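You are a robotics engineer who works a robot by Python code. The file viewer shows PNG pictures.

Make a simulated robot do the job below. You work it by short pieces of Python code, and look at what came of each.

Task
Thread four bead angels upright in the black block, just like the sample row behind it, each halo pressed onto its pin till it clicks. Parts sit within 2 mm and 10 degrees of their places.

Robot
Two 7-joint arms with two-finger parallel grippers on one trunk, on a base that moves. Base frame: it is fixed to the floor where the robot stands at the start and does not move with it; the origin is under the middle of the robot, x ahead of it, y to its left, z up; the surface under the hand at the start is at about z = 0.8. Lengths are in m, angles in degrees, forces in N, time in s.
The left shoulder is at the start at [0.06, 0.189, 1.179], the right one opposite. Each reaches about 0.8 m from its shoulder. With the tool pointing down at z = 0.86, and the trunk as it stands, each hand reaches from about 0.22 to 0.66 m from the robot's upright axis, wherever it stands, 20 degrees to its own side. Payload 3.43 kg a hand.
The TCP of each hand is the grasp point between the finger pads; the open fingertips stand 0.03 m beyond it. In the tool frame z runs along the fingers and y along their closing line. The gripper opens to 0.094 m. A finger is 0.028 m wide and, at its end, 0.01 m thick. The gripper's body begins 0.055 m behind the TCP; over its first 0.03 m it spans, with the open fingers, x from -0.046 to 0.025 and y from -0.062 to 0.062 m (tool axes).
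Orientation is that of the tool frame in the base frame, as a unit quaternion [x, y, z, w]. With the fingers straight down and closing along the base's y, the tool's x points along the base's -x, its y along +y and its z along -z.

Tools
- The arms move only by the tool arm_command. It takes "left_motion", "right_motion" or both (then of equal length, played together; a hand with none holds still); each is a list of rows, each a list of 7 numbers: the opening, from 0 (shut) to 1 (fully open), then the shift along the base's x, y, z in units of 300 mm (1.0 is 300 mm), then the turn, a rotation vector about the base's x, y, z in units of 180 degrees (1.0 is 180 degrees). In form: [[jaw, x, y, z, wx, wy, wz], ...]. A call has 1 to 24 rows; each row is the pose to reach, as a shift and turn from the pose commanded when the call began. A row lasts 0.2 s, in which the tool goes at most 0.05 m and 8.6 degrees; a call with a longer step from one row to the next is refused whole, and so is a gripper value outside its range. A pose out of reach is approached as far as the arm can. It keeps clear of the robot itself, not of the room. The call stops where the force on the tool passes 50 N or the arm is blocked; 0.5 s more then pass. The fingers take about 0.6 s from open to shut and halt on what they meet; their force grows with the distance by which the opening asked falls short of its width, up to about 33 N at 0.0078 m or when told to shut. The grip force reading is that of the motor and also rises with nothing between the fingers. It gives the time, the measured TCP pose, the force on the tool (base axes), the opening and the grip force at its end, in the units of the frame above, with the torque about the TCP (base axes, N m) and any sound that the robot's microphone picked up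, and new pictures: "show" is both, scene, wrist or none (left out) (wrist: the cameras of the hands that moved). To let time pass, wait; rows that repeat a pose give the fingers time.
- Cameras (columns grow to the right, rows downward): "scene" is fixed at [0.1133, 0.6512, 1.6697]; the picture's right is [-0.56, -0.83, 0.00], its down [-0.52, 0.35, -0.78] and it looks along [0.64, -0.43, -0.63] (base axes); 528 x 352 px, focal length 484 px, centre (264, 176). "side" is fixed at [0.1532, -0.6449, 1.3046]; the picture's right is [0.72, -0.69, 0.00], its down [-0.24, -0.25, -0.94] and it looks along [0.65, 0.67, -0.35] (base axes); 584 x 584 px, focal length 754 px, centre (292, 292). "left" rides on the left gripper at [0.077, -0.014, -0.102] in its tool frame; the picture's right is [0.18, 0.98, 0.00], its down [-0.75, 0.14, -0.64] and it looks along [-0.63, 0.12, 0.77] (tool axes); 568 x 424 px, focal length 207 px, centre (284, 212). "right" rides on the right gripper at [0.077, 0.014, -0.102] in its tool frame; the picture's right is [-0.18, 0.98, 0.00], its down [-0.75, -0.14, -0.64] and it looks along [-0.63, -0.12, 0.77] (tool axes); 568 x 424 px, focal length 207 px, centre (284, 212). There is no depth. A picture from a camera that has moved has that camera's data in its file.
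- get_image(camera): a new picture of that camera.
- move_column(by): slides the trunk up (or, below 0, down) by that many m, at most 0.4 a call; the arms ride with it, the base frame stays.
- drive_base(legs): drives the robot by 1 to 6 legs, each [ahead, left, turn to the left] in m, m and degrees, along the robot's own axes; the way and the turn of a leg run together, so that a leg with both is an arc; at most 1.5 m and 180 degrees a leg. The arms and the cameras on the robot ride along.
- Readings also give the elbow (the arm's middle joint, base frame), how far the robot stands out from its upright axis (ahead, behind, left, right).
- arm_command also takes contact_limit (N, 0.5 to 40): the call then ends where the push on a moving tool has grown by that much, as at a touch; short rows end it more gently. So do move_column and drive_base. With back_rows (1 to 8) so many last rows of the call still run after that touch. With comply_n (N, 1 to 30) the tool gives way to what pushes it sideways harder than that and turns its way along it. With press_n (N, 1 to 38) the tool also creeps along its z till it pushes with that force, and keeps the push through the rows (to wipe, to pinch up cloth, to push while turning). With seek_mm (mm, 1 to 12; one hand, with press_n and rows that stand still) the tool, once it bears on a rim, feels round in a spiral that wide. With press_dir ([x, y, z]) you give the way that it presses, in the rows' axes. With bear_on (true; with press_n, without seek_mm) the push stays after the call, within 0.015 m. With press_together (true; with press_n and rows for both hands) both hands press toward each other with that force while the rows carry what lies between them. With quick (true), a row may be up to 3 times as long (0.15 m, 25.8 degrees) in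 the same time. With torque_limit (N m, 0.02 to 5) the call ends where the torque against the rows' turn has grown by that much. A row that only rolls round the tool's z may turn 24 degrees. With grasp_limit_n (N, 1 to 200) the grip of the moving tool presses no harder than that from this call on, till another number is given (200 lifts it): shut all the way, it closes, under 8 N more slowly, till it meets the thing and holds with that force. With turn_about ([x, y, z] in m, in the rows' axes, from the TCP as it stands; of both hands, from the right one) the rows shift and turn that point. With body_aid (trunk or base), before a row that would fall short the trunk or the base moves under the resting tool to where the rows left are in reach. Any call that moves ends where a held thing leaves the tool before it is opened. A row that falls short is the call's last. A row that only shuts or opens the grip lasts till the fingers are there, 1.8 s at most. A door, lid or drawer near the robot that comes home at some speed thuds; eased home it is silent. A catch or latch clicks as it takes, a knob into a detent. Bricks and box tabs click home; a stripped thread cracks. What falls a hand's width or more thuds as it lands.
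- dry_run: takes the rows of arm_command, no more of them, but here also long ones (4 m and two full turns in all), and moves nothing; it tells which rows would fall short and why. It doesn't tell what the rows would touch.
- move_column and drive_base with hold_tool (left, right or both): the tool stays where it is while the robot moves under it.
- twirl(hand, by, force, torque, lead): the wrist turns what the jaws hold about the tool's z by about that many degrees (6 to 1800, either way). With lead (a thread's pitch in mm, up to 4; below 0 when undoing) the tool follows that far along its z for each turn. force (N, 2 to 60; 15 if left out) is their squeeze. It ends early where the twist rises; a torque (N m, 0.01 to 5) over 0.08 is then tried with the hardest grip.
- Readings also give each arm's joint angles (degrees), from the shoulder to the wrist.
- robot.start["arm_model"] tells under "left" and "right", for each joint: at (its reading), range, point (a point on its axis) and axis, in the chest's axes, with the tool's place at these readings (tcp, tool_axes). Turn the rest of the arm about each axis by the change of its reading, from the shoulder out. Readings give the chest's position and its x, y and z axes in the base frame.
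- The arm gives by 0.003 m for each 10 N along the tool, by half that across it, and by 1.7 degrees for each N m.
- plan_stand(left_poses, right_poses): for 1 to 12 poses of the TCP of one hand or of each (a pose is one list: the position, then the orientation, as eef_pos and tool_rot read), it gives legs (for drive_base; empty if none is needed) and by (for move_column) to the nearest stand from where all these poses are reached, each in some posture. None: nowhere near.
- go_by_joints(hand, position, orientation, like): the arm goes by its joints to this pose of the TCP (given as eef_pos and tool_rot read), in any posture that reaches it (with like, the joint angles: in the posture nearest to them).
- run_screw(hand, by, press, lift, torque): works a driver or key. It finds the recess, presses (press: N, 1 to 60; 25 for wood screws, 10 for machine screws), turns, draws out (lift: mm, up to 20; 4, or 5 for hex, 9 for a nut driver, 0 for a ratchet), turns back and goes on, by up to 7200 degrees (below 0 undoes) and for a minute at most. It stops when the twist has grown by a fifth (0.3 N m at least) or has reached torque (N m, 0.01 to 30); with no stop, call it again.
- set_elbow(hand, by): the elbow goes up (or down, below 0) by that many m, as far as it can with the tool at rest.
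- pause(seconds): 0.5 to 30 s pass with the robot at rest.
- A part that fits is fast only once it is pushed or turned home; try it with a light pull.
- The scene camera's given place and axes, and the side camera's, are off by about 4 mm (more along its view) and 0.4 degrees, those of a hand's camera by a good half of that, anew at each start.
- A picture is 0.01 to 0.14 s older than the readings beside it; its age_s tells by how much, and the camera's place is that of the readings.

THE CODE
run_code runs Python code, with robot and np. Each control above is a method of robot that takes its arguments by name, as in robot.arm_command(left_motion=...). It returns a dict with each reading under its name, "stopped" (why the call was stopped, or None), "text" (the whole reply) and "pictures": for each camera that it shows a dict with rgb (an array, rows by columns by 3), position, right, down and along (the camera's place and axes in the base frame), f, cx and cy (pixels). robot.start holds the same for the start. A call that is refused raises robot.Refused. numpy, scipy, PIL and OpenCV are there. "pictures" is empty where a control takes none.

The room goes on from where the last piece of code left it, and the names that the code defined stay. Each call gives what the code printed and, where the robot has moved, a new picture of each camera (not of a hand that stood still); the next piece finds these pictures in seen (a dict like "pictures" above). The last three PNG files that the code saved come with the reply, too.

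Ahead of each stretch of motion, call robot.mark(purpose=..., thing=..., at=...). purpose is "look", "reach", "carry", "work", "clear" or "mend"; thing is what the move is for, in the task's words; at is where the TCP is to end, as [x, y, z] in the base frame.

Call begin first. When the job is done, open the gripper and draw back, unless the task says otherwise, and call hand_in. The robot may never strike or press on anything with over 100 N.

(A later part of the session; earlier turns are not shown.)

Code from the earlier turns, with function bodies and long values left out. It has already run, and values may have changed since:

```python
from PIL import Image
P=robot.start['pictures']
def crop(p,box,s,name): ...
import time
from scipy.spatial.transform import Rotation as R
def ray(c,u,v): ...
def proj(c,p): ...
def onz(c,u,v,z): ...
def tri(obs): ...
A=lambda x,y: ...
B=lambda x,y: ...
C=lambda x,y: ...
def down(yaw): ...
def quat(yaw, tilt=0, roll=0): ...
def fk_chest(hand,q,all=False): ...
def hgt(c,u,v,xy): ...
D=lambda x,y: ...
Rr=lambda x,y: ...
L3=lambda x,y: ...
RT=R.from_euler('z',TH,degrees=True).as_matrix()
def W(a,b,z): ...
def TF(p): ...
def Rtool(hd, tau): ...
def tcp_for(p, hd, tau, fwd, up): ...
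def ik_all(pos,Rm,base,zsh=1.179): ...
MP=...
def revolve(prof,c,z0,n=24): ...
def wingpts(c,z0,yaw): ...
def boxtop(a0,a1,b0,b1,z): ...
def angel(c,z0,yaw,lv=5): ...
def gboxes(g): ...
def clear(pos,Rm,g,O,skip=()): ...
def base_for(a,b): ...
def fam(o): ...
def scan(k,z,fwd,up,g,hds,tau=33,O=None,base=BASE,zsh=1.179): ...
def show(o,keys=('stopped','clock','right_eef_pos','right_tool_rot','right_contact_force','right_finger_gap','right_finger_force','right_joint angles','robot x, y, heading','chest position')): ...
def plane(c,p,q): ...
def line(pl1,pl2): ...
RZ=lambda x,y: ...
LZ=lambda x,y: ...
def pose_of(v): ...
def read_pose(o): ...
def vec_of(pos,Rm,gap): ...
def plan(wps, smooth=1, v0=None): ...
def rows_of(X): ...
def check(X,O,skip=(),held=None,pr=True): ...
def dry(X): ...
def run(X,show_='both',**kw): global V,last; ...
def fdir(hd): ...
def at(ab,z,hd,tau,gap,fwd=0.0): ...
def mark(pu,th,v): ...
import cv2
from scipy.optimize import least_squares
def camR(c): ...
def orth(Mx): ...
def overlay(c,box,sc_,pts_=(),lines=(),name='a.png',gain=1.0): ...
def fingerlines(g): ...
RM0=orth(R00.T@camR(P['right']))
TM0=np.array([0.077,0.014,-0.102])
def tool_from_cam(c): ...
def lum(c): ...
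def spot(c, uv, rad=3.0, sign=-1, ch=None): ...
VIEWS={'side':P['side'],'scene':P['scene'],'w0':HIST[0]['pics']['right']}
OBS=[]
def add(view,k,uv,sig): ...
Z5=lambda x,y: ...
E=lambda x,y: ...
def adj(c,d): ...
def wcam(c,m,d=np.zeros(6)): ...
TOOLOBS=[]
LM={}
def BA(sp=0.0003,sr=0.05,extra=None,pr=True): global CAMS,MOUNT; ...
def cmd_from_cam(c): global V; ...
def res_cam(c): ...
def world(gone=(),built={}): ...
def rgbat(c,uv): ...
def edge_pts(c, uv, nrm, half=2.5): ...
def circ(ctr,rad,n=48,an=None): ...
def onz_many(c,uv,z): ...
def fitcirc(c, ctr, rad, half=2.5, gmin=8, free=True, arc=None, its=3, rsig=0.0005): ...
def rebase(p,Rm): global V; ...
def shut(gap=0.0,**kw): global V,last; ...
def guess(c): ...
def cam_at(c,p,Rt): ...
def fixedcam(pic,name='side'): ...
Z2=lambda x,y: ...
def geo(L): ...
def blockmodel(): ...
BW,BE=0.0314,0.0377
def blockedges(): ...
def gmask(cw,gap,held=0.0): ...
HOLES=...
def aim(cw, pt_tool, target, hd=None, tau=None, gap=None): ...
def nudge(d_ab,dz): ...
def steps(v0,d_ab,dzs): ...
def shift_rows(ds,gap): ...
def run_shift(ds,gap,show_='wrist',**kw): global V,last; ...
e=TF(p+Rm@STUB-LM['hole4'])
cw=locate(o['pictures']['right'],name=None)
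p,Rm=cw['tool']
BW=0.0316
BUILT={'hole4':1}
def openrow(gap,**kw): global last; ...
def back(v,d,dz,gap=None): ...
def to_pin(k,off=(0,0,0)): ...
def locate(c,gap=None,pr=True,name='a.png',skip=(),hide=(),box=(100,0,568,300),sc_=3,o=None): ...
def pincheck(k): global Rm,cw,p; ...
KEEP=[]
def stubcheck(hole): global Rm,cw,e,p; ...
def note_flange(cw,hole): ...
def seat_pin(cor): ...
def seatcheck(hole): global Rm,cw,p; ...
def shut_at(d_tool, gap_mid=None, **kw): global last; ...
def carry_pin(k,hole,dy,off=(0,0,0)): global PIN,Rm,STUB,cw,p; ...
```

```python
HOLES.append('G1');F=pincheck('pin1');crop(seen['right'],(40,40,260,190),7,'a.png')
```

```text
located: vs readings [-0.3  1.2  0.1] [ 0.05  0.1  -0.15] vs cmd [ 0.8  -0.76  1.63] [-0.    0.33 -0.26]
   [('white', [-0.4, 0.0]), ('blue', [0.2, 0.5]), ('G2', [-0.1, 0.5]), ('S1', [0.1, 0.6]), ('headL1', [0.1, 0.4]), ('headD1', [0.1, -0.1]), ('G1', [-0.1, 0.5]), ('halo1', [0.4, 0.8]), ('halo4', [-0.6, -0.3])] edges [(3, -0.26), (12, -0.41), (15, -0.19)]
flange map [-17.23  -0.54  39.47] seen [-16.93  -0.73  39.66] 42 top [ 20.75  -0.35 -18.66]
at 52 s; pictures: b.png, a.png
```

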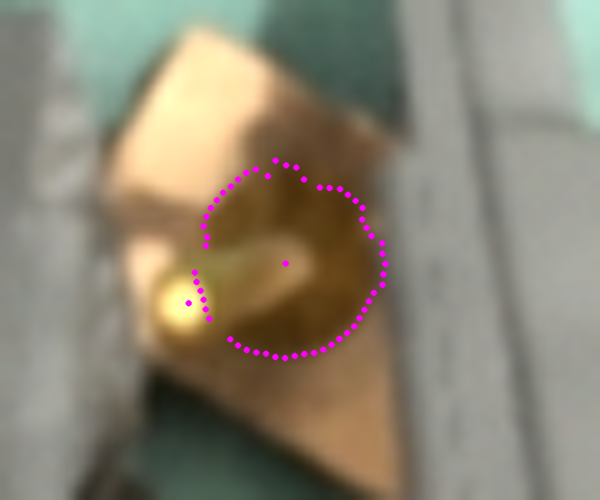

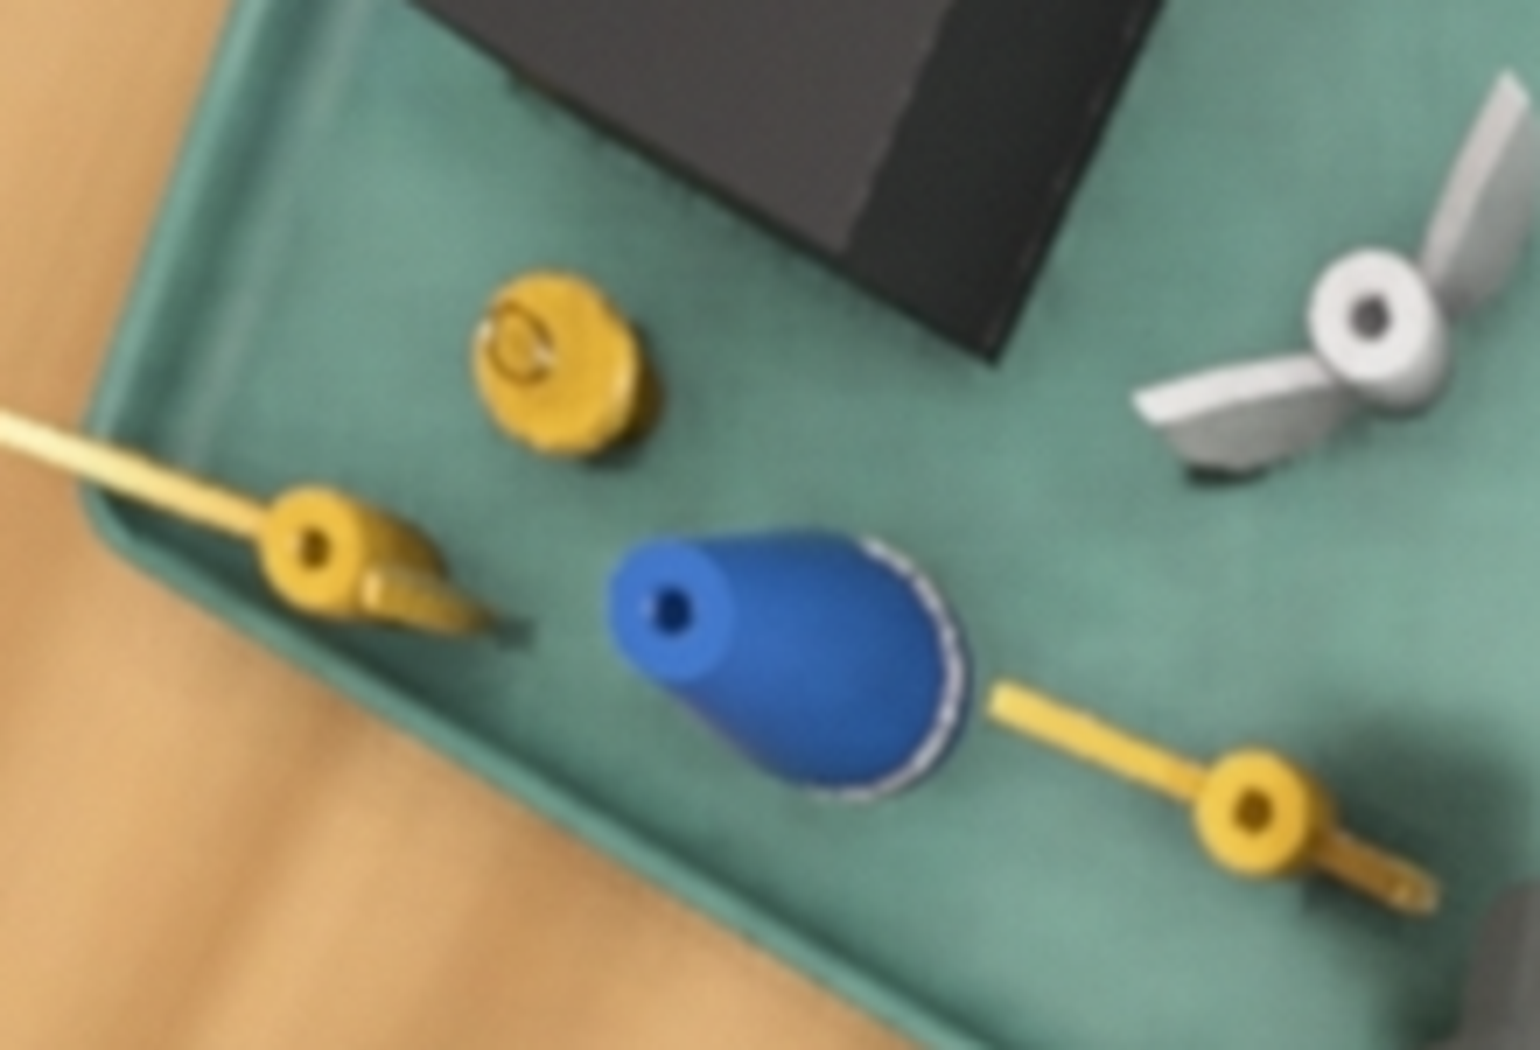

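```python
CORNERPIC=cw
o=carry_pin('pin1','hole1',0.0,(0.001,0.0003,0.0005))
```

```text
shut: gap 0.0069 force 32.8 [-0.5, 0.8, -0.1] None
located: vs readings [-1.  -0.3  0.1] [ 0.03  0.13 -0.03] vs cmd [-0.19 -0.08  0.74] [-0.04  0.01  0.02]
   [('hole1', [0.0, 0.3]), ('white', [-0.2, -0.0]), ('blue', [0.1, 0.5]), ('G2', [0.0, 0.5]), ('S1', [0.1, 0.4]), ('headL1', [0.3, 0.3]), ('headD1', [-0.0, -0.2]), ('G1', [0.0, 0.4]), ('halo1', [0.7, 0.7]), ('halo4', [-0.4, -0.2])] edges [(3, -0.11), (12, -0.42), (14, -0.32)]
[-17.58  -0.75  40.13] [ 20.42  -0.52 -17.98]
rows 11 clearance 12.4 mm rack row 0.0
t 55.5 V [  0.9032   0.4487   0.8659 -50.      33.       0.    ] res [-2.98 -0.25 -0.95  0.23 -0.39 -0.04] F [0.1, 0.6, 0.3] gap 0.0069 33.4 J [65.8, 58.8, 28.4, 65.7, -68.1, 33.3, -49.8] chest z 1.2385
at 56 s; pictures: scene, right, side
```

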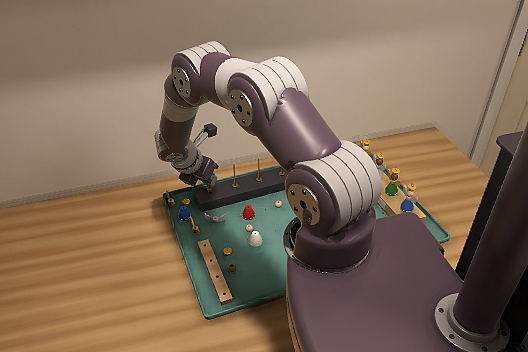

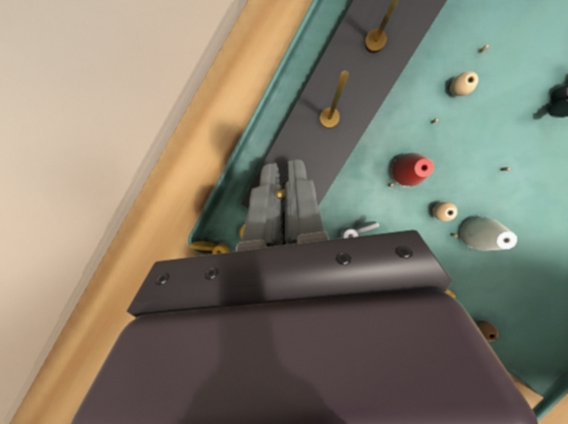

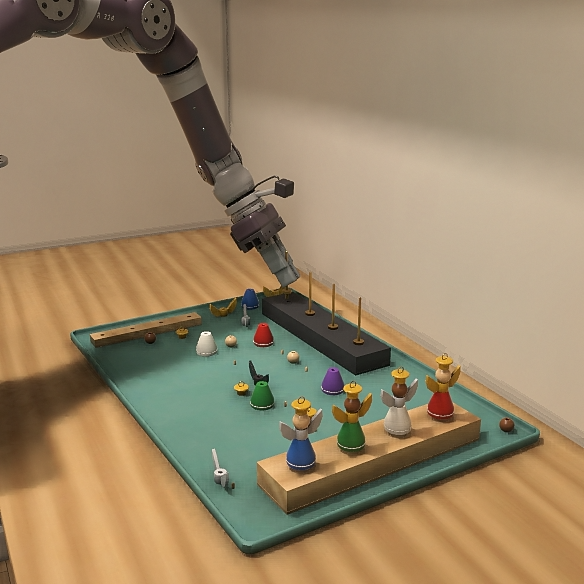

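```python
stubcheck('hole1')
```

```text
located: vs readings [-0.9  1.5  0.4] [-0.03  0.08 -0.02] vs cmd [-3.78  2.13 -1.71] [ 0.21 -0.24 -0.12]
   [('white', [-0.4, 0.1]), ('red', [-0.6, 0.7]), ('headL1', [0.5, 1.0]), ('headL2', [0.1, -1.1]), ('headD1', [-0.0, 0.3]), ('hole3fl', [0.0, -0.2])] edges [(37, -0.26), (45, -0.24)]
stub - hole [-2.67  2.52  3.79] pin top px [278.7 195.1] [279.5 194.9]
at 56 s; pictures: a.png, b.png
```

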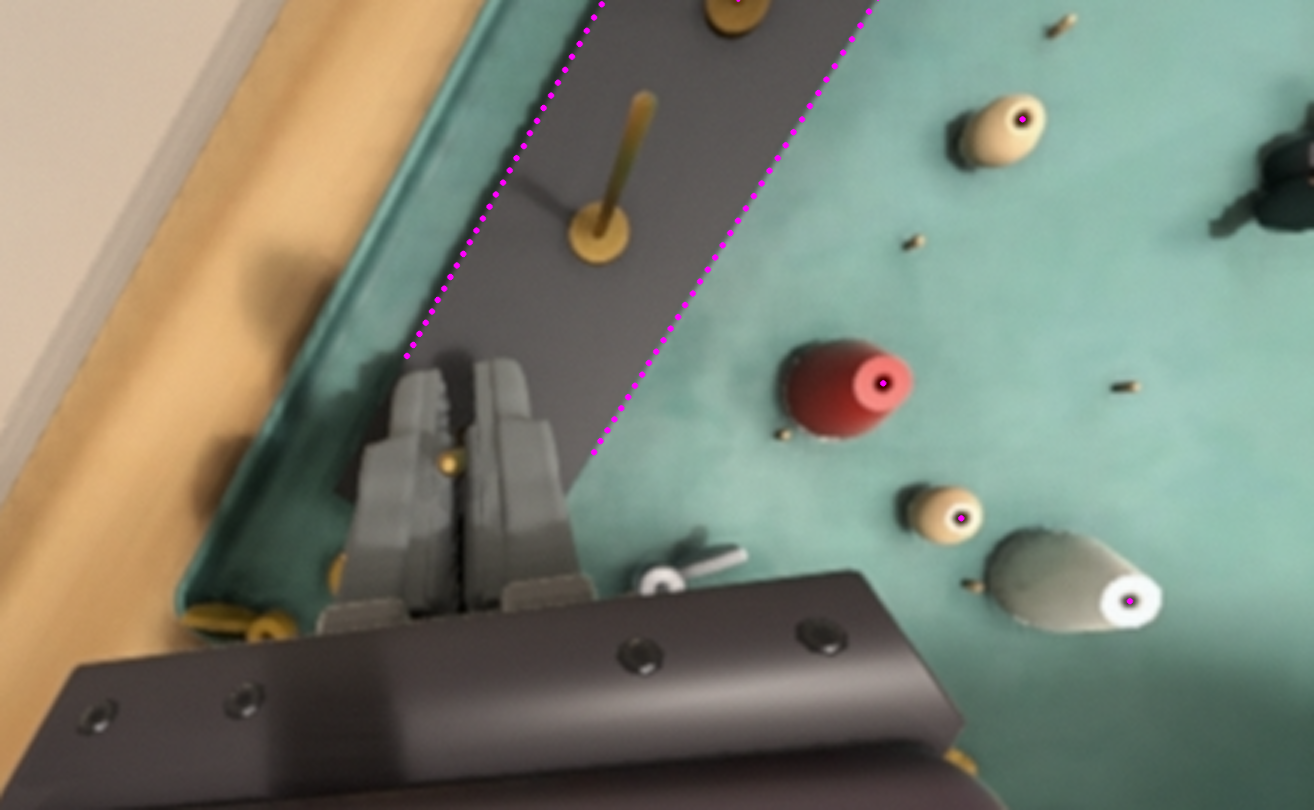

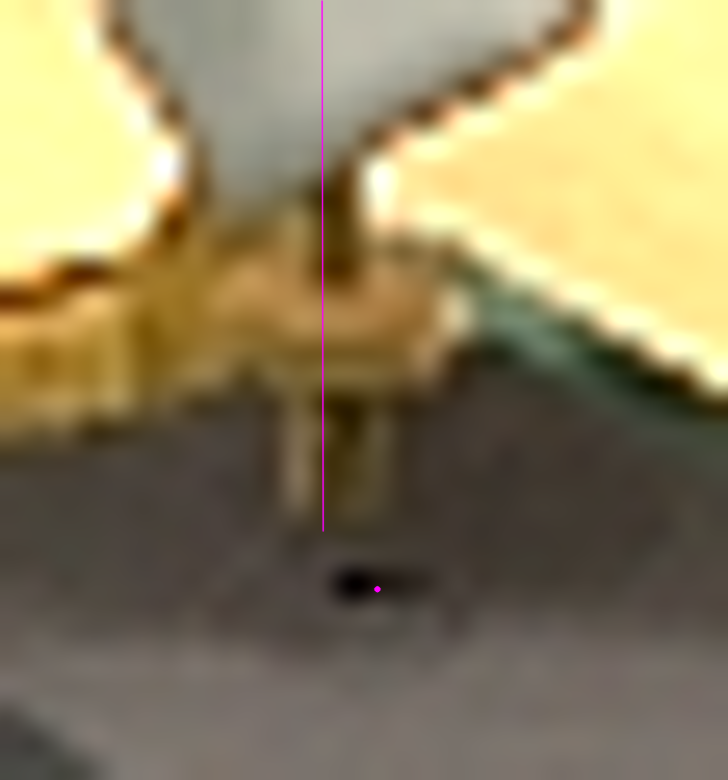

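```python
note_flange(cw,'hole2');KEEP.append(cw)
from scipy.sparse import lil_matrix
EDG={}
def edges_of(cw,gap):
    mk=gmask(cw,gap);out=[]
    for i,(a_,b_) in enumerate(blockedges()):
        n_=int(np.linalg.norm(b_-a_)/0.004);X=a_+np.linspace(0.04,0.96,n_)[:,None]*(b_-a_);X=X[(X-cw['position'])@cw['along']>0.03]
        if len(X)<2: continue
        uv=proj(cw,X);ok=(uv[:,0]>5)&(uv[:,0]<563)&(uv[:,1]>5)&(uv[:,1]<419);uv=uv[ok];uv=uv[mk[uv[:,1].astype(int),uv[:,0].astype(int)]==0]
        if len(uv)<4: continue
        t=uv[-1]-uv[0];t/=np.linalg.norm(t);nr=np.array([t[1],-t[0]]);e,g,k2=edge_pts(cw,uv,np.tile(nr,(len(uv),1)),1.5);k2&=g>6
        if k2.sum()>3: out.append((i,e[k2]))
    return out
def addview(cw,gap=0.022):
    k='w%d'%len([v for v in VIEWS if v[0]=='w']);VIEWS[k]=cw['raw'];EDG[k]=edges_of(cw,gap)
    for nm,X,uv in cw['S']: add(k,nm,uv,0.2 if not nm.startswith('halo') else 0.4)
    return k
for cw_ in KEEP:
    k=addview(cw_)
    for h in ('hole2','hole3','hole4'):
        if h+'fl' in LM and not any(o_[0]==k and o_[1]==h+'fl' for o_ in OBS) and cw_['position']@W(1,0,0)>0.85 and TF(cw_['position'])[1]>TF(LM[h])[1]+0.04:
            uv=proj(cw_,LM[h+'fl'])
            if uv[1]>15: F=fitcirc(cw_,LM[h+'fl'],0.008,rsig=0.0002);add(k,h+'fl',F['uv'],0.2)
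KEEP.clear()
for k in ('w0','w2'): EDG[k]=edges_of(CAMS[k],0.03)
FS=0.0;K1=0.0
def BA2(pr=True,freeK=True):
    global MOUNT,CAMS,BW,BE,FS,K1
    ks=sorted({o[1] for o in OBS});ws=[k for k in VIEWS if k[0]=='w'];L0=np.array([LM[k] for k in ks]);by={}
    for o in OBS: by.setdefault(o[0],[]).append(o)
    by={v:(np.array([ks.index(o[1]) for o in os_]),np.array([o[2:4] for o in os_]),np.array([o[4] for o in os_])) for v,os_ in by.items()}
    nc=22+6*len(ws);TC={k:tool_from_cam(VIEWS[k]) for k in ws}
    sig=np.r_[[0.005]*3,[np.radians(.4)]*3,[0.005]*3,[np.radians(.4)]*3,[0.0025]*3,[np.radians(.25)]*3,0.001,0.001,[0.01 if freeK else 1e-6]*2,([0.001]*3+[np.radians(0.1)]*3)*len(ws)]
    def cams(x):
        C_={'side':adj(VIEWS['side'],x[0:6]),'scene':adj(VIEWS['scene'],x[6:12])};Rmt=R.from_rotvec(x[15:18]).as_matrix()@RM0;D_=x[22:nc].reshape(-1,6);RR=R.from_rotvec(D_[:,3:]).as_matrix()
        for i,k in enumerate(ws):
            p=TC[k][0]+D_[i,:3];Rt=RR[i]@TC[k][1];c=dict(VIEWS[k]);c['position']=p+Rt@(TM0+x[12:15]);c['right'],c['down'],c['along']=(Rt@Rmt).T;c['tool']=(p,Rt);C_[k]=c
        return C_
    def und(uv,x):
        d=(uv-[284,212])/206.6;return [284,212]+206.6*d*(1+x[20]+x[21]*(d**2).sum(-1,keepdims=True))
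    def f(x):
        C_=cams(x);L=x[nc:].reshape(-1,3);r_=[x[:nc]/sig,((L-L0)/0.05).ravel()];Ld=dict(zip(ks,L))
        for v,(i,uv,sg) in by.items(): r_.append(((proj(C_[v],L[i])-(und(uv,x) if v[0]=='w' else uv))/sg[:,None]).ravel())
        h1,h4=Ld['hole1'],Ld['hole4'];e=h1-h4;e=e*[1,1,0];e/=np.linalg.norm(e);w=np.array([e[1],-e[0],0]);bw,be=0.0316+x[18],0.0377+x[19]
        cn=np.array([h1+e*be+w*bw,h4-e*be+w*bw,h4-e*be-w*bw,h1+e*be-w*bw])
        for v,es in EDG.items():
            c=C_[v];Rc=camR(c)
            for i,uv in es:
                nn=Rc.T@np.cross(cn[i]-c['position'],cn[(i+1)%4]-c['position']);nn/=np.hypot(nn[0],nn[1]);uu=und(uv,x)
                r_.append(((uu[:,0]-284)*nn[0]+(uu[:,1]-212)*nn[1]+c['f']*nn[2])/(0.2*np.sqrt(max(1,len(uv)/4))))
        cw=C_[ws[0]]
        for pt,uv,sg in TOOLOBS: r_.append((proj(cw,cw['tool'][0]+cw['tool'][1]@pt)-uv)/np.array(sg))
        r_.append(np.array(geo(Ld)))
        return np.concatenate(r_)
    so=least_squares(f,np.r_[np.zeros(nc),L0.ravel()],x_scale=0.001,loss='soft_l1',f_scale=1.5,max_nfev=25);x=so.x
    print('cost',so.cost,'BW,BE',0.0316+x[18],0.0377+x[19],'f,k1',x[20:22],'mount',np.round(x[12:15]*1000,2),np.round(np.degrees(x[15:18]),3))
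    C_=cams(x);L=dict(zip(ks,x[nc:].reshape(-1,3)))
    for v,(i,uv,sg) in by.items():
        e=proj(C_[v],np.array([L[ks[j]] for j in i]))-(und(uv,x) if v[0]=='w' else uv)
        if pr: print(v,'rms %.2f'%np.sqrt((e**2).mean()),[(ks[j],np.round(ee,1).tolist()) for j,ee in zip(i,e) if np.hypot(*ee)>0.6])
    if not freeK:
        CAMS=C_;MOUNT=x[12:18].copy();LM.update(L);BW,BE=0.0316+x[18],0.0377+x[19]
    return L
_geo2=geo
def geo(L):
    r_=_geo2(L)
    for k in('headL2','headD1'):r_.append((L[k][2]-L['headL1'][2])/0.0003)
    r_.append((L['black'][2]-L['G1'][2])/0.0003)
    for h in('hole1','hole2','hole3','hole4'):
        if h+'fl' in L: r_+=list((L[h+'fl']-L[h]-[0,0,0.0035])/[0.0005,0.0005,0.0005])
    return r_
t0=time.time();BA2(pr=False);L=BA2(freeK=False);print(time.time()-t0)
for k in L: print(k,np.round(TF(L[k])*1000,1))
```

```text
hole2 flange off [ 0.22 -0.42  3.5 ] 55
cost 76.02917134526291 BW,BE 0.03189147307681331 0.0381081555935343 f,k1 [-0.00257311  0.00037822] mount [ 0.49 -1.81  0.61] [-0.221  0.018 -0.227]
cost 76.22319572138892 BW,BE 0.031902230668637885 0.03811088026392099 f,k1 [-8.98867815e-11  4.14216909e-10] mount [ 0.44 -1.84  0.63] [-0.234  0.036 -0.228]
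w0 rms 0.19 [('pin4top', [0.1, -0.6])]
scene rms 0.17 []
side rms 0.29 [('bcNL', [-0.8, -0.1]), ('headL1', [-0.1, 0.8]), ('pin4fl', [0.2, -1.1])]
w1 rms 0.19 []
w2 rms 0.06 []
w3 rms 0.09 []
w4 rms 0.03 []
w5 rms 0.09 []
w6 rms 0.02 []
w7 rms 0.12 []
w8 rms 0.04 []
19.857733011245728
G1 [812.4 514.2 814.6]
G2 [934.4 547.7 814.7]
S1 [827.3 457.8 814.5]
bcFL [935.2 483.8 832.5]
bcFR [938.2 205.6 832.4]
bcNL [872.3 484.1 832.1]
bcNLlow [872.3 483.3 804.3]
bcNR [875.2 205.2 832.6]
black [741.1 253.8 814.6]
blue [872.  527.  834.3]
green [715.9 197.9 834.5]
halo1 [713.1 463.4 813.3]
halo2 [707.2 241.5 813.4]
halo3 [751.1 135.5 813.3]
halo4 [916.1 511.9 813.4]
headD1 [660.8 468.9 819.6]
headL1 [765.3 390.7 819.6]
headL2 [819.8 289.8 819.5]
hole1 [904.7 446.8 832.5]
hole2 [905.4 379.  832.5]
hole2fl [905.6 378.8 836.1]
hole3 [906.  311.3 832.5]
hole3fl [905.8 311.2 836.2]
hole4 [906.7 243.5 832.5]
hole4fl [906.6 243.  836.2]
pin1fl [745.1 508.8 821.1]
pin1top [745.7 508.6 890.4]
pin2fl [695.5 508.7 821.1]
pin2top [695.3 508.7 890.3]
pin3fl [645.7 508.5 821.1]
pin3top [645.8 508.4 890.4]
pin4fl [596.  508.3 821. ]
pin4top [595.7 508.  890.4]
purple [821.4 184.5 834.4]
rackFL [762.9 521.6 816.1]
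rackFR [761.9 495.7 817.2]
red [814.9 374.  834.4]
white [722.9 389.9 834.5]
at 56 s; pictures: none, as the robot has not moved
```

```python
BT=LM['hole4'][2];FL=BT-0.030
for k in ['hole1','hole2','hole3','hole4','white','red','green','blue','purple','G1','G2','S1','headL1','headL2','headD1','halo1','halo2','halo3','halo4','black']: MP[k]=TF(LM[k])[:2]
pb,Rb=CAMS['w7']['tool'];fl=(LM['pin1fl']-pb)@Rb;top=(LM['pin1top']-pb)@Rb;print(fl*1000,top*1000)
PIN={'fl':fl,'top':top};STUB=fl+Rb.T@np.array([0,0,-0.0165]);STUB[1]=-0.0005
stubcheck('hole1')
```

```text
[-16.98457087  -0.30113734  39.33975333] [ 20.97260881  -0.40957277 -18.60952401]
located: vs readings [-0.7  1.8  0.1] [0.02 0.03 0.03] vs cmd [-3.49  2.47 -2.01] [ 0.28 -0.28 -0.07]
   [('white', [-0.0, -0.1]), ('red', [-0.0, 0.0]), ('headL1', [0.1, -0.0]), ('headL2', [0.1, -0.0]), ('headD1', [-0.0, 0.1]), ('hole2fl', [0.0, -0.0]), ('hole3fl', [-0.0, 0.0])] edges [(37, 0.01), (45, 0.02)]
stub - hole [-2.82  2.84  5.37] pin top px [278.8 194.8] [279.5 194.9]
at 56 s; pictures: a.png, b.png
```

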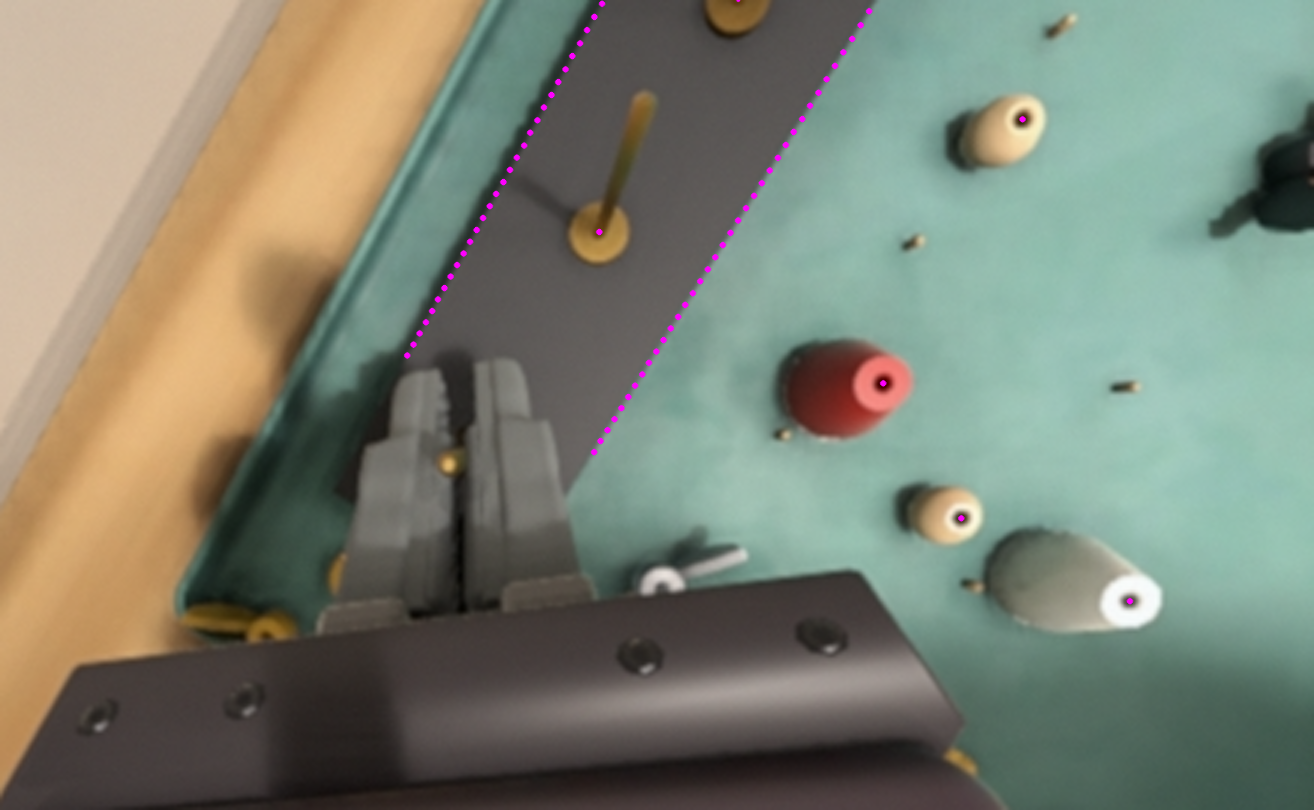

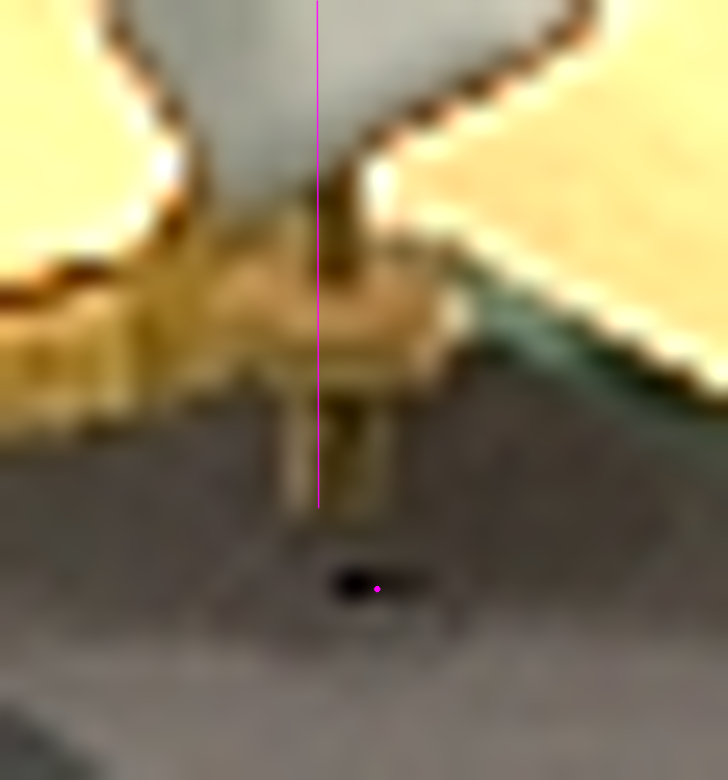

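```python
rebase(p,Rm);d=np.array([0.0023,-0.0025,-0.002])
mark('carry','pin',nudge(d[:2],d[2]));o=run_shift([d*0.5,d],0.0)
```

```text
t 56.2 V [  0.902    0.4487   0.8619 -50.0732  32.9668   0.    ] F [-0.4, -0.7, -0.4] M [0.02, 0.02, -0.01] gap 0.0069 33.3 J [66.2, 59.7, 27.7, 65.0, -67.6, 33.3, -50.8]
at 56 s; pictures: scene, right, side
```

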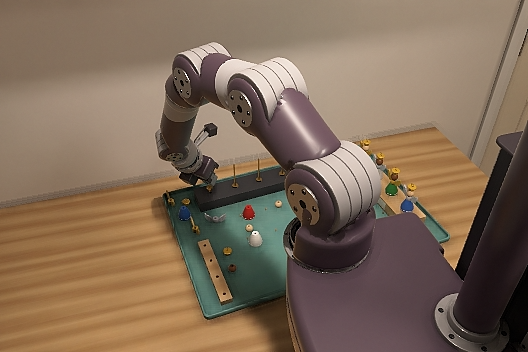

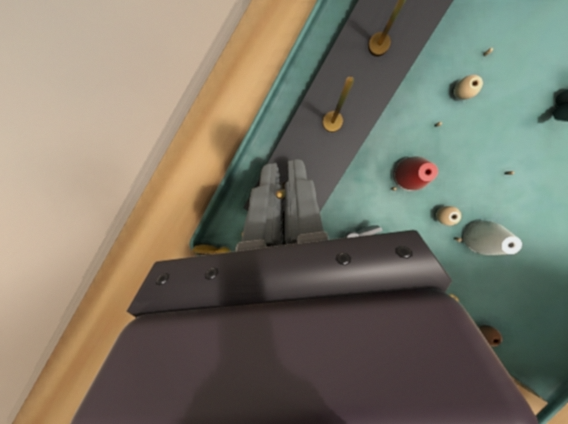

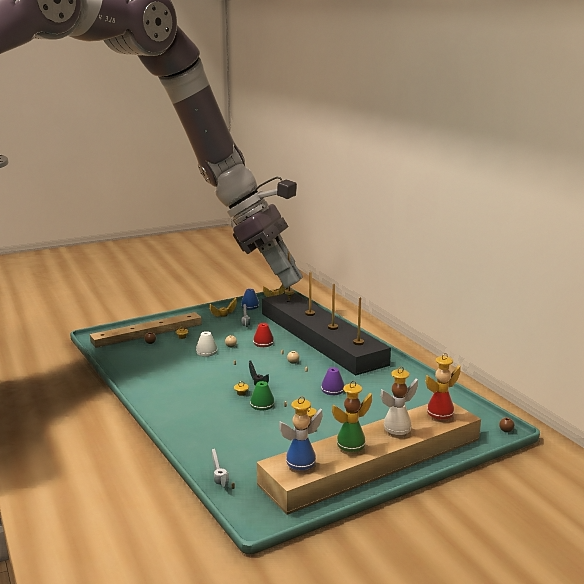

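```python
stubcheck('hole1')
```

```text
located: vs readings [-2.2 -0.1 -0.5] [-0.03  0.02  0.07] vs cmd [1.79 0.63 0.49] [ 0.03 -0.04 -0.02]
   [('white', [0.1, -0.1]), ('red', [0.1, -0.0]), ('headL1', [0.0, 0.0]), ('headL2', [0.1, -0.1]), ('headD1', [-0.2, -0.0]), ('hole2fl', [-0.1, 0.0]), ('hole3fl', [-0.1, -0.0])] edges [(37, -0.07), (45, 0.01)]
stub - hole [1.29 0.98 3.86] pin top px [278.8 194.8] [279.4 195. ]
at 56 s; pictures: a.png, b.png
```

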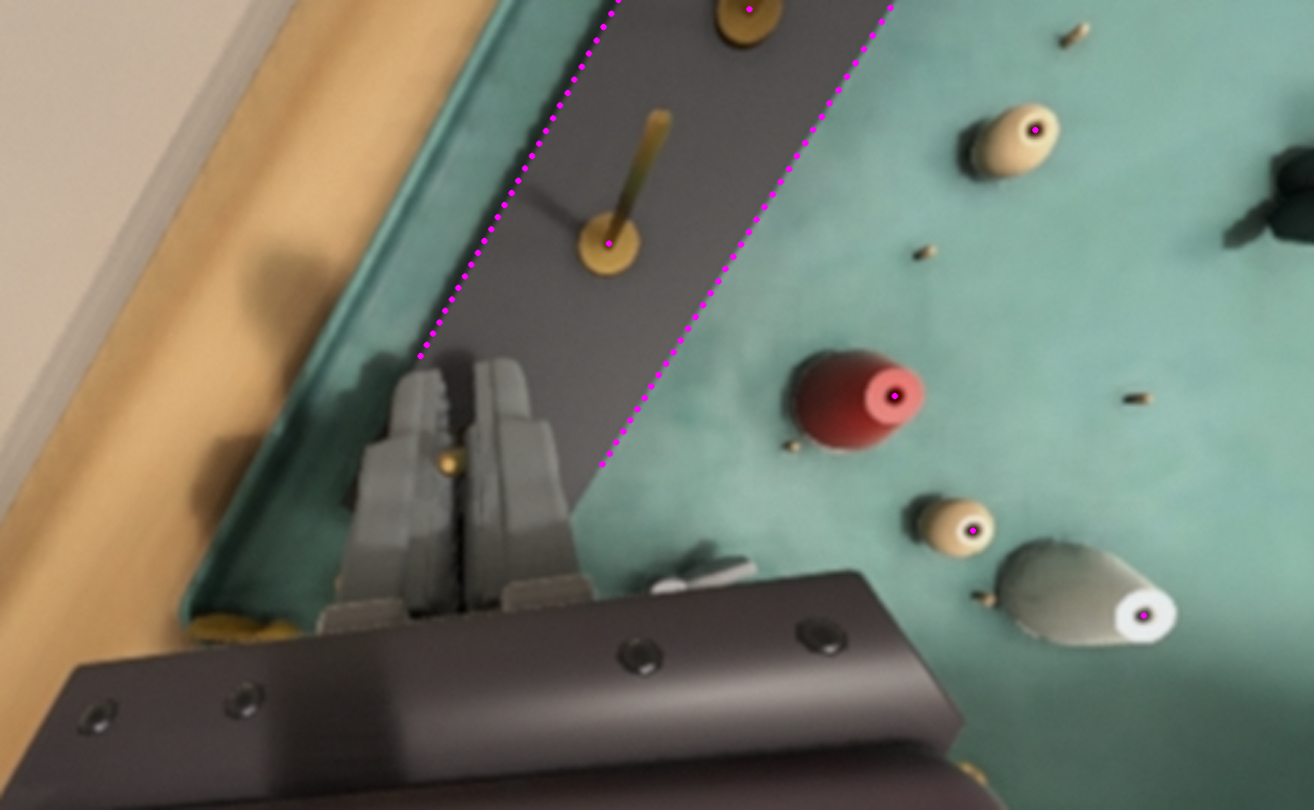

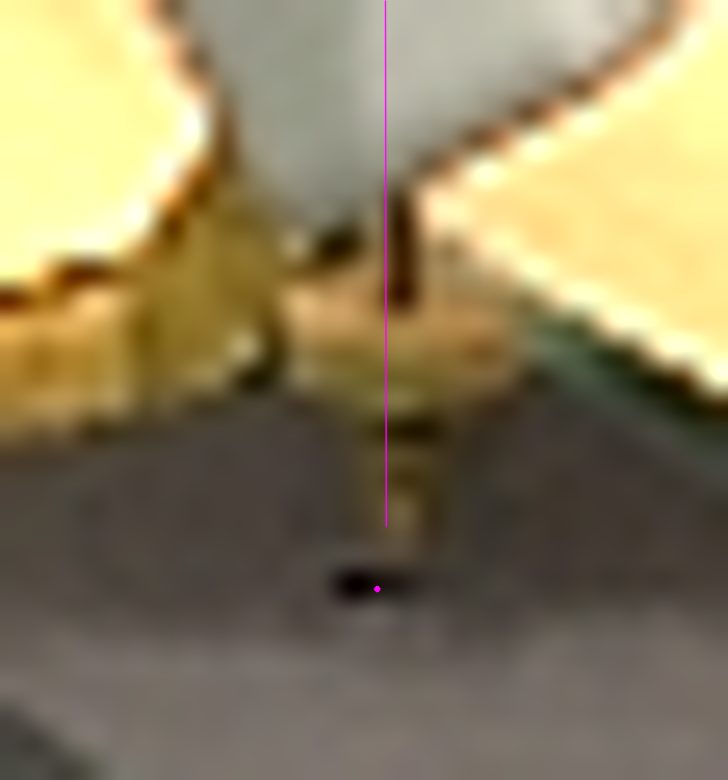

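```python
def seat_pin(cor):
    rebase(p,Rm);tot=e[2]+0.0125+0.003
    zs=np.r_[0.0,0.0007,np.arange(0.0018,e[2]+0.0035,0.0015),np.linspace(e[2]+0.005,tot,6)]
    mark('carry','pin',nudge(np.array(cor),-tot+0.002));o=run_shift([[cor[0],cor[1],-z] for z in zs],0.0,contact_limit=2.5)
    return o
o=seat_pin((-0.0017,-0.0007));d=seatcheck('hole1')
```

```text
chest axes: [[0.3036, 0.9528, -0.0008], [-0.9528, 0.3036, 0.001], [0.0012, 0.0005, 1.0]]
stops so far: 1
stopped in row 12 (right hand): the force on the tool changed by as much as was asked; the commanded pose now lies on the row's line, as far along as the tool got
t 59.1 V [  0.9039   0.4451   0.8481 -50.0963  32.9699   0.    ] F [0.7, 0.7, 0.0] M [0.04, -0.02, 0.0] gap 0.0069 33.1 J [66.4, 61.6, 28.4, 63.3, -69.3, 32.8, -49.1]
located: vs readings [-1.   0.8 -0.6] [0.   0.   0.02] vs cmd [-1.44  1.85 -0.76] [ 0.01 -0.03  0.02]
   [('white', [0.1, -0.1]), ('red', [0.0, -0.0]), ('headL1', [0.2, 0.1]), ('headL2', [0.1, -0.0]), ('headD1', [-0.2, -0.0]), ('hole2fl', [-0.0, -0.0]), ('hole3fl', [-0.0, 0.0])] edges [(36, -0.03), (42, -0.01)]
flange top [-0.37 -1.55  5.36]
at 59 s; pictures: scene, right, side
```

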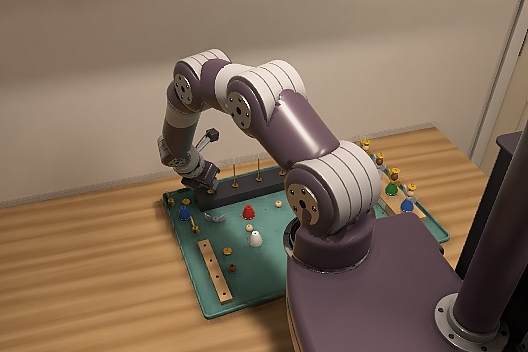

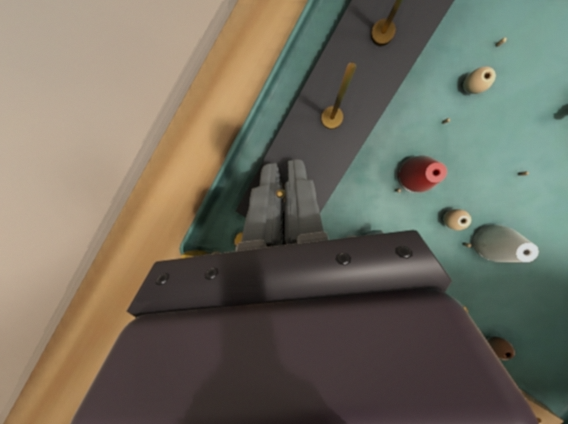

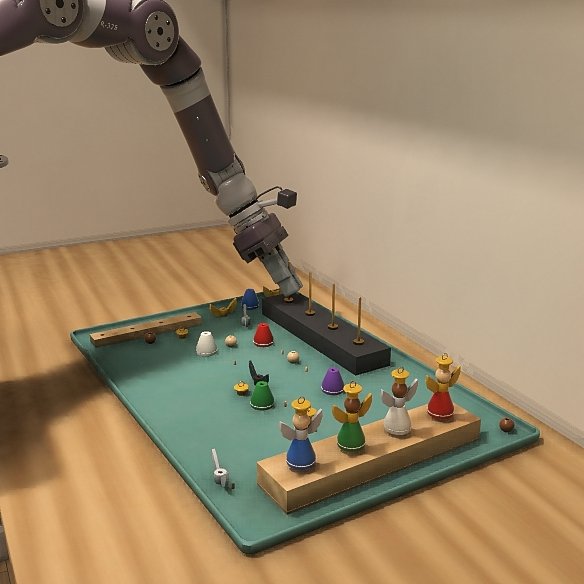

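```python
cs=fixedcam(seen['side']);u,v=proj(cs,LM['hole1']).astype(int)
overlay(cs,(u-14,v-32,u+32,v+22),22,lines=[proj(cs,circ(LM[h]+[0,0,0.0036],0.008)) for h in('hole1','hole2')],name='b.png',gain=1.6)
print(spot(cw,proj(cw,p+Rm@PIN['top']),2.5,1))
```

```text
[279.66479894 193.94157228]
at 59 s; pictures: b.png
```

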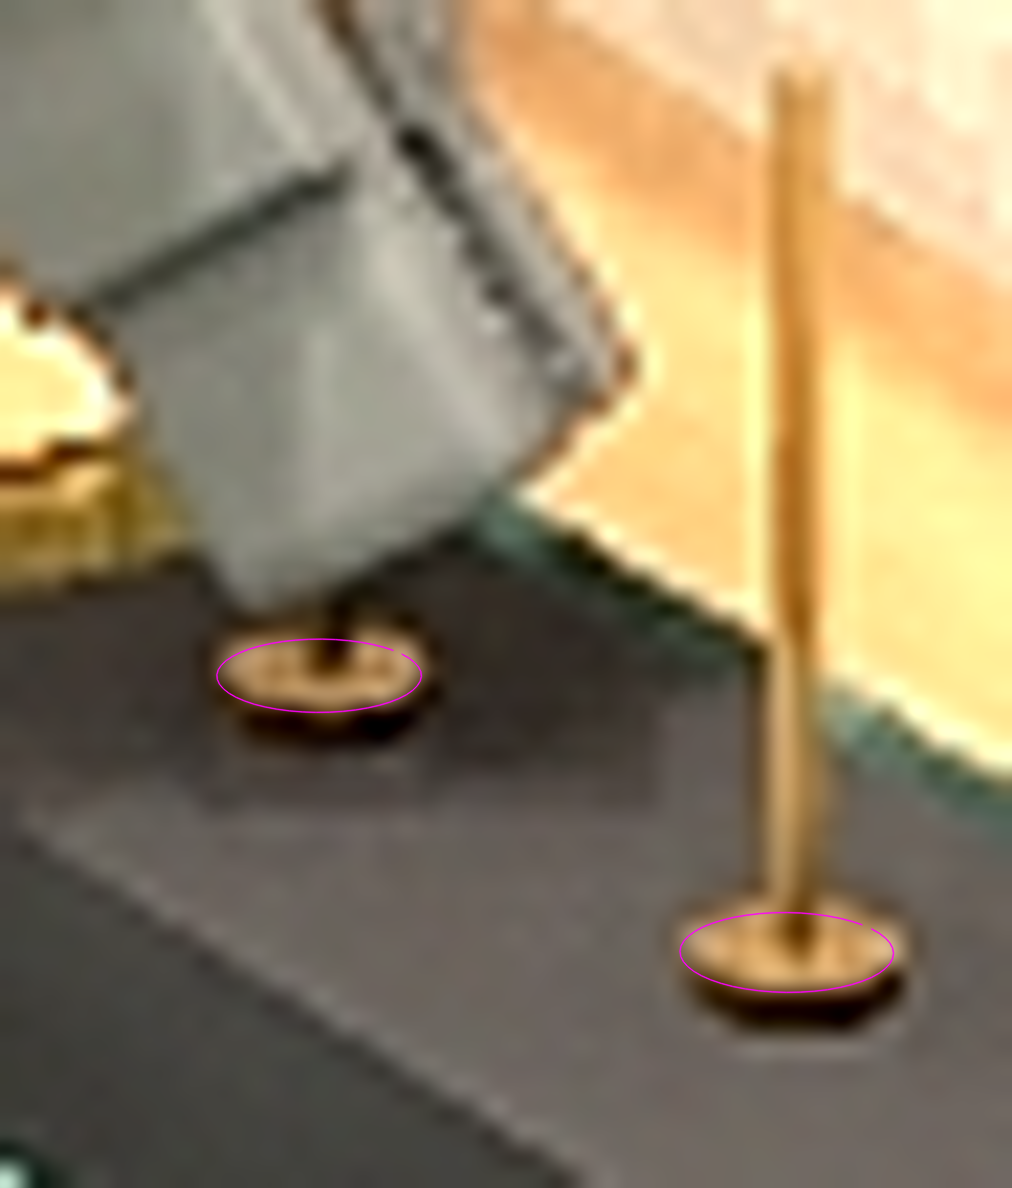

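```python
def rect(c,a0,a1,b0,b1,z,res=0.00015,name=None,grid=0.01,gain=1.0):
    # top view: a runs up, b runs left
    aa=np.arange(a1,a0,-res);bb=np.arange(b1,b0,-res);Bm,Am=np.meshgrid(bb,aa)
    X=np.stack([Am,Bm,np.full_like(Am,z)],-1)@RT.T;uv=proj(c,X).astype(np.float32)-0.5
    im=cv2.remap(np.clip(c['rgb']*float(gain),0,255).astype(np.uint8),uv[...,0],uv[...,1],cv2.INTER_CUBIC)
    if grid:
        for a in np.arange(np.ceil(a0/grid)*grid,a1,grid):
            y=int((a1-a)/res);cv2.line(im,(0,y),(12,y),(255,0,255),1);cv2.putText(im,'%d'%round(a*1000),(14,y+4),0,0.4,(255,0,255),1)
            for b in np.arange(np.ceil(b0/grid)*grid,b1,grid): cv2.circle(im,(int((b1-b)/res),y),1,(255,0,255),-1)
        for b in np.arange(np.ceil(b0/grid)*grid,b1,grid):
            x=int((b1-b)/res);cv2.putText(im,'%d'%round(b*1000),(x-12,14),0,0.4,(255,0,255),1)
    if name: Image.fromarray(im).save(name)
    return im
w7=CAMS['w7'];w6=CAMS['w5'];w0=CAMS['w0']
Z7=lambda x,y:(40+x/7,40+y/7)
cs0=dict(CAMS['side']);cs0['rgb']=P['side']['rgb']
for nm,ob in {'G1far':[(w7,*Z7(1000,700)),(cs0,*D(490,336)[1:])],'G1near':[(w7,*Z7(1420,895)),(cs0,*D(185,410)[1:])],'G2far':[(w7,40,101),(cs0,*D(1092,123)[1:])],'G2near':[(w7,*Z7(372,587)),(cs0,*D(828,203)[1:])],'S1far':[(w7,*Z7(1143,408)),(cs0,*D(597,410)[1:])]}.items():
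    X,er=tri(ob);print(nm,np.round(TF(X)*1000,1),er)
rect(w7,0.77,0.99,0.42,0.59,FL+0.008,res=0.0002,name='a.png')
rect(w7,0.77,0.99,0.42,0.59,FL+0.028,res=0.0002,name='b.png')
crop(P['side'],(215,520,285,565),16,'c.png')
```

```text
G1far [838.4 517.1 829. ] [array([-0.43, -0.35]), array([-0.18,  0.12])]
G1near [786.  511.  829.9] [array([-0.74, -0.81]), array([-0.46,  0.15])]
G2far [960.5 551.3 829. ] [array([-1.35, -0.58]), array([-0.2 ,  0.34])]
G2near [910.5 544.2 828.4] [array([0.69, 0.35]), array([ 0.16, -0.19])]
S1far [837.7 481.5 829.5] [array([-0.21, -0.2 ]), array([-0.09,  0.06])]
at 59 s; pictures: a.png, b.png, c.png
```

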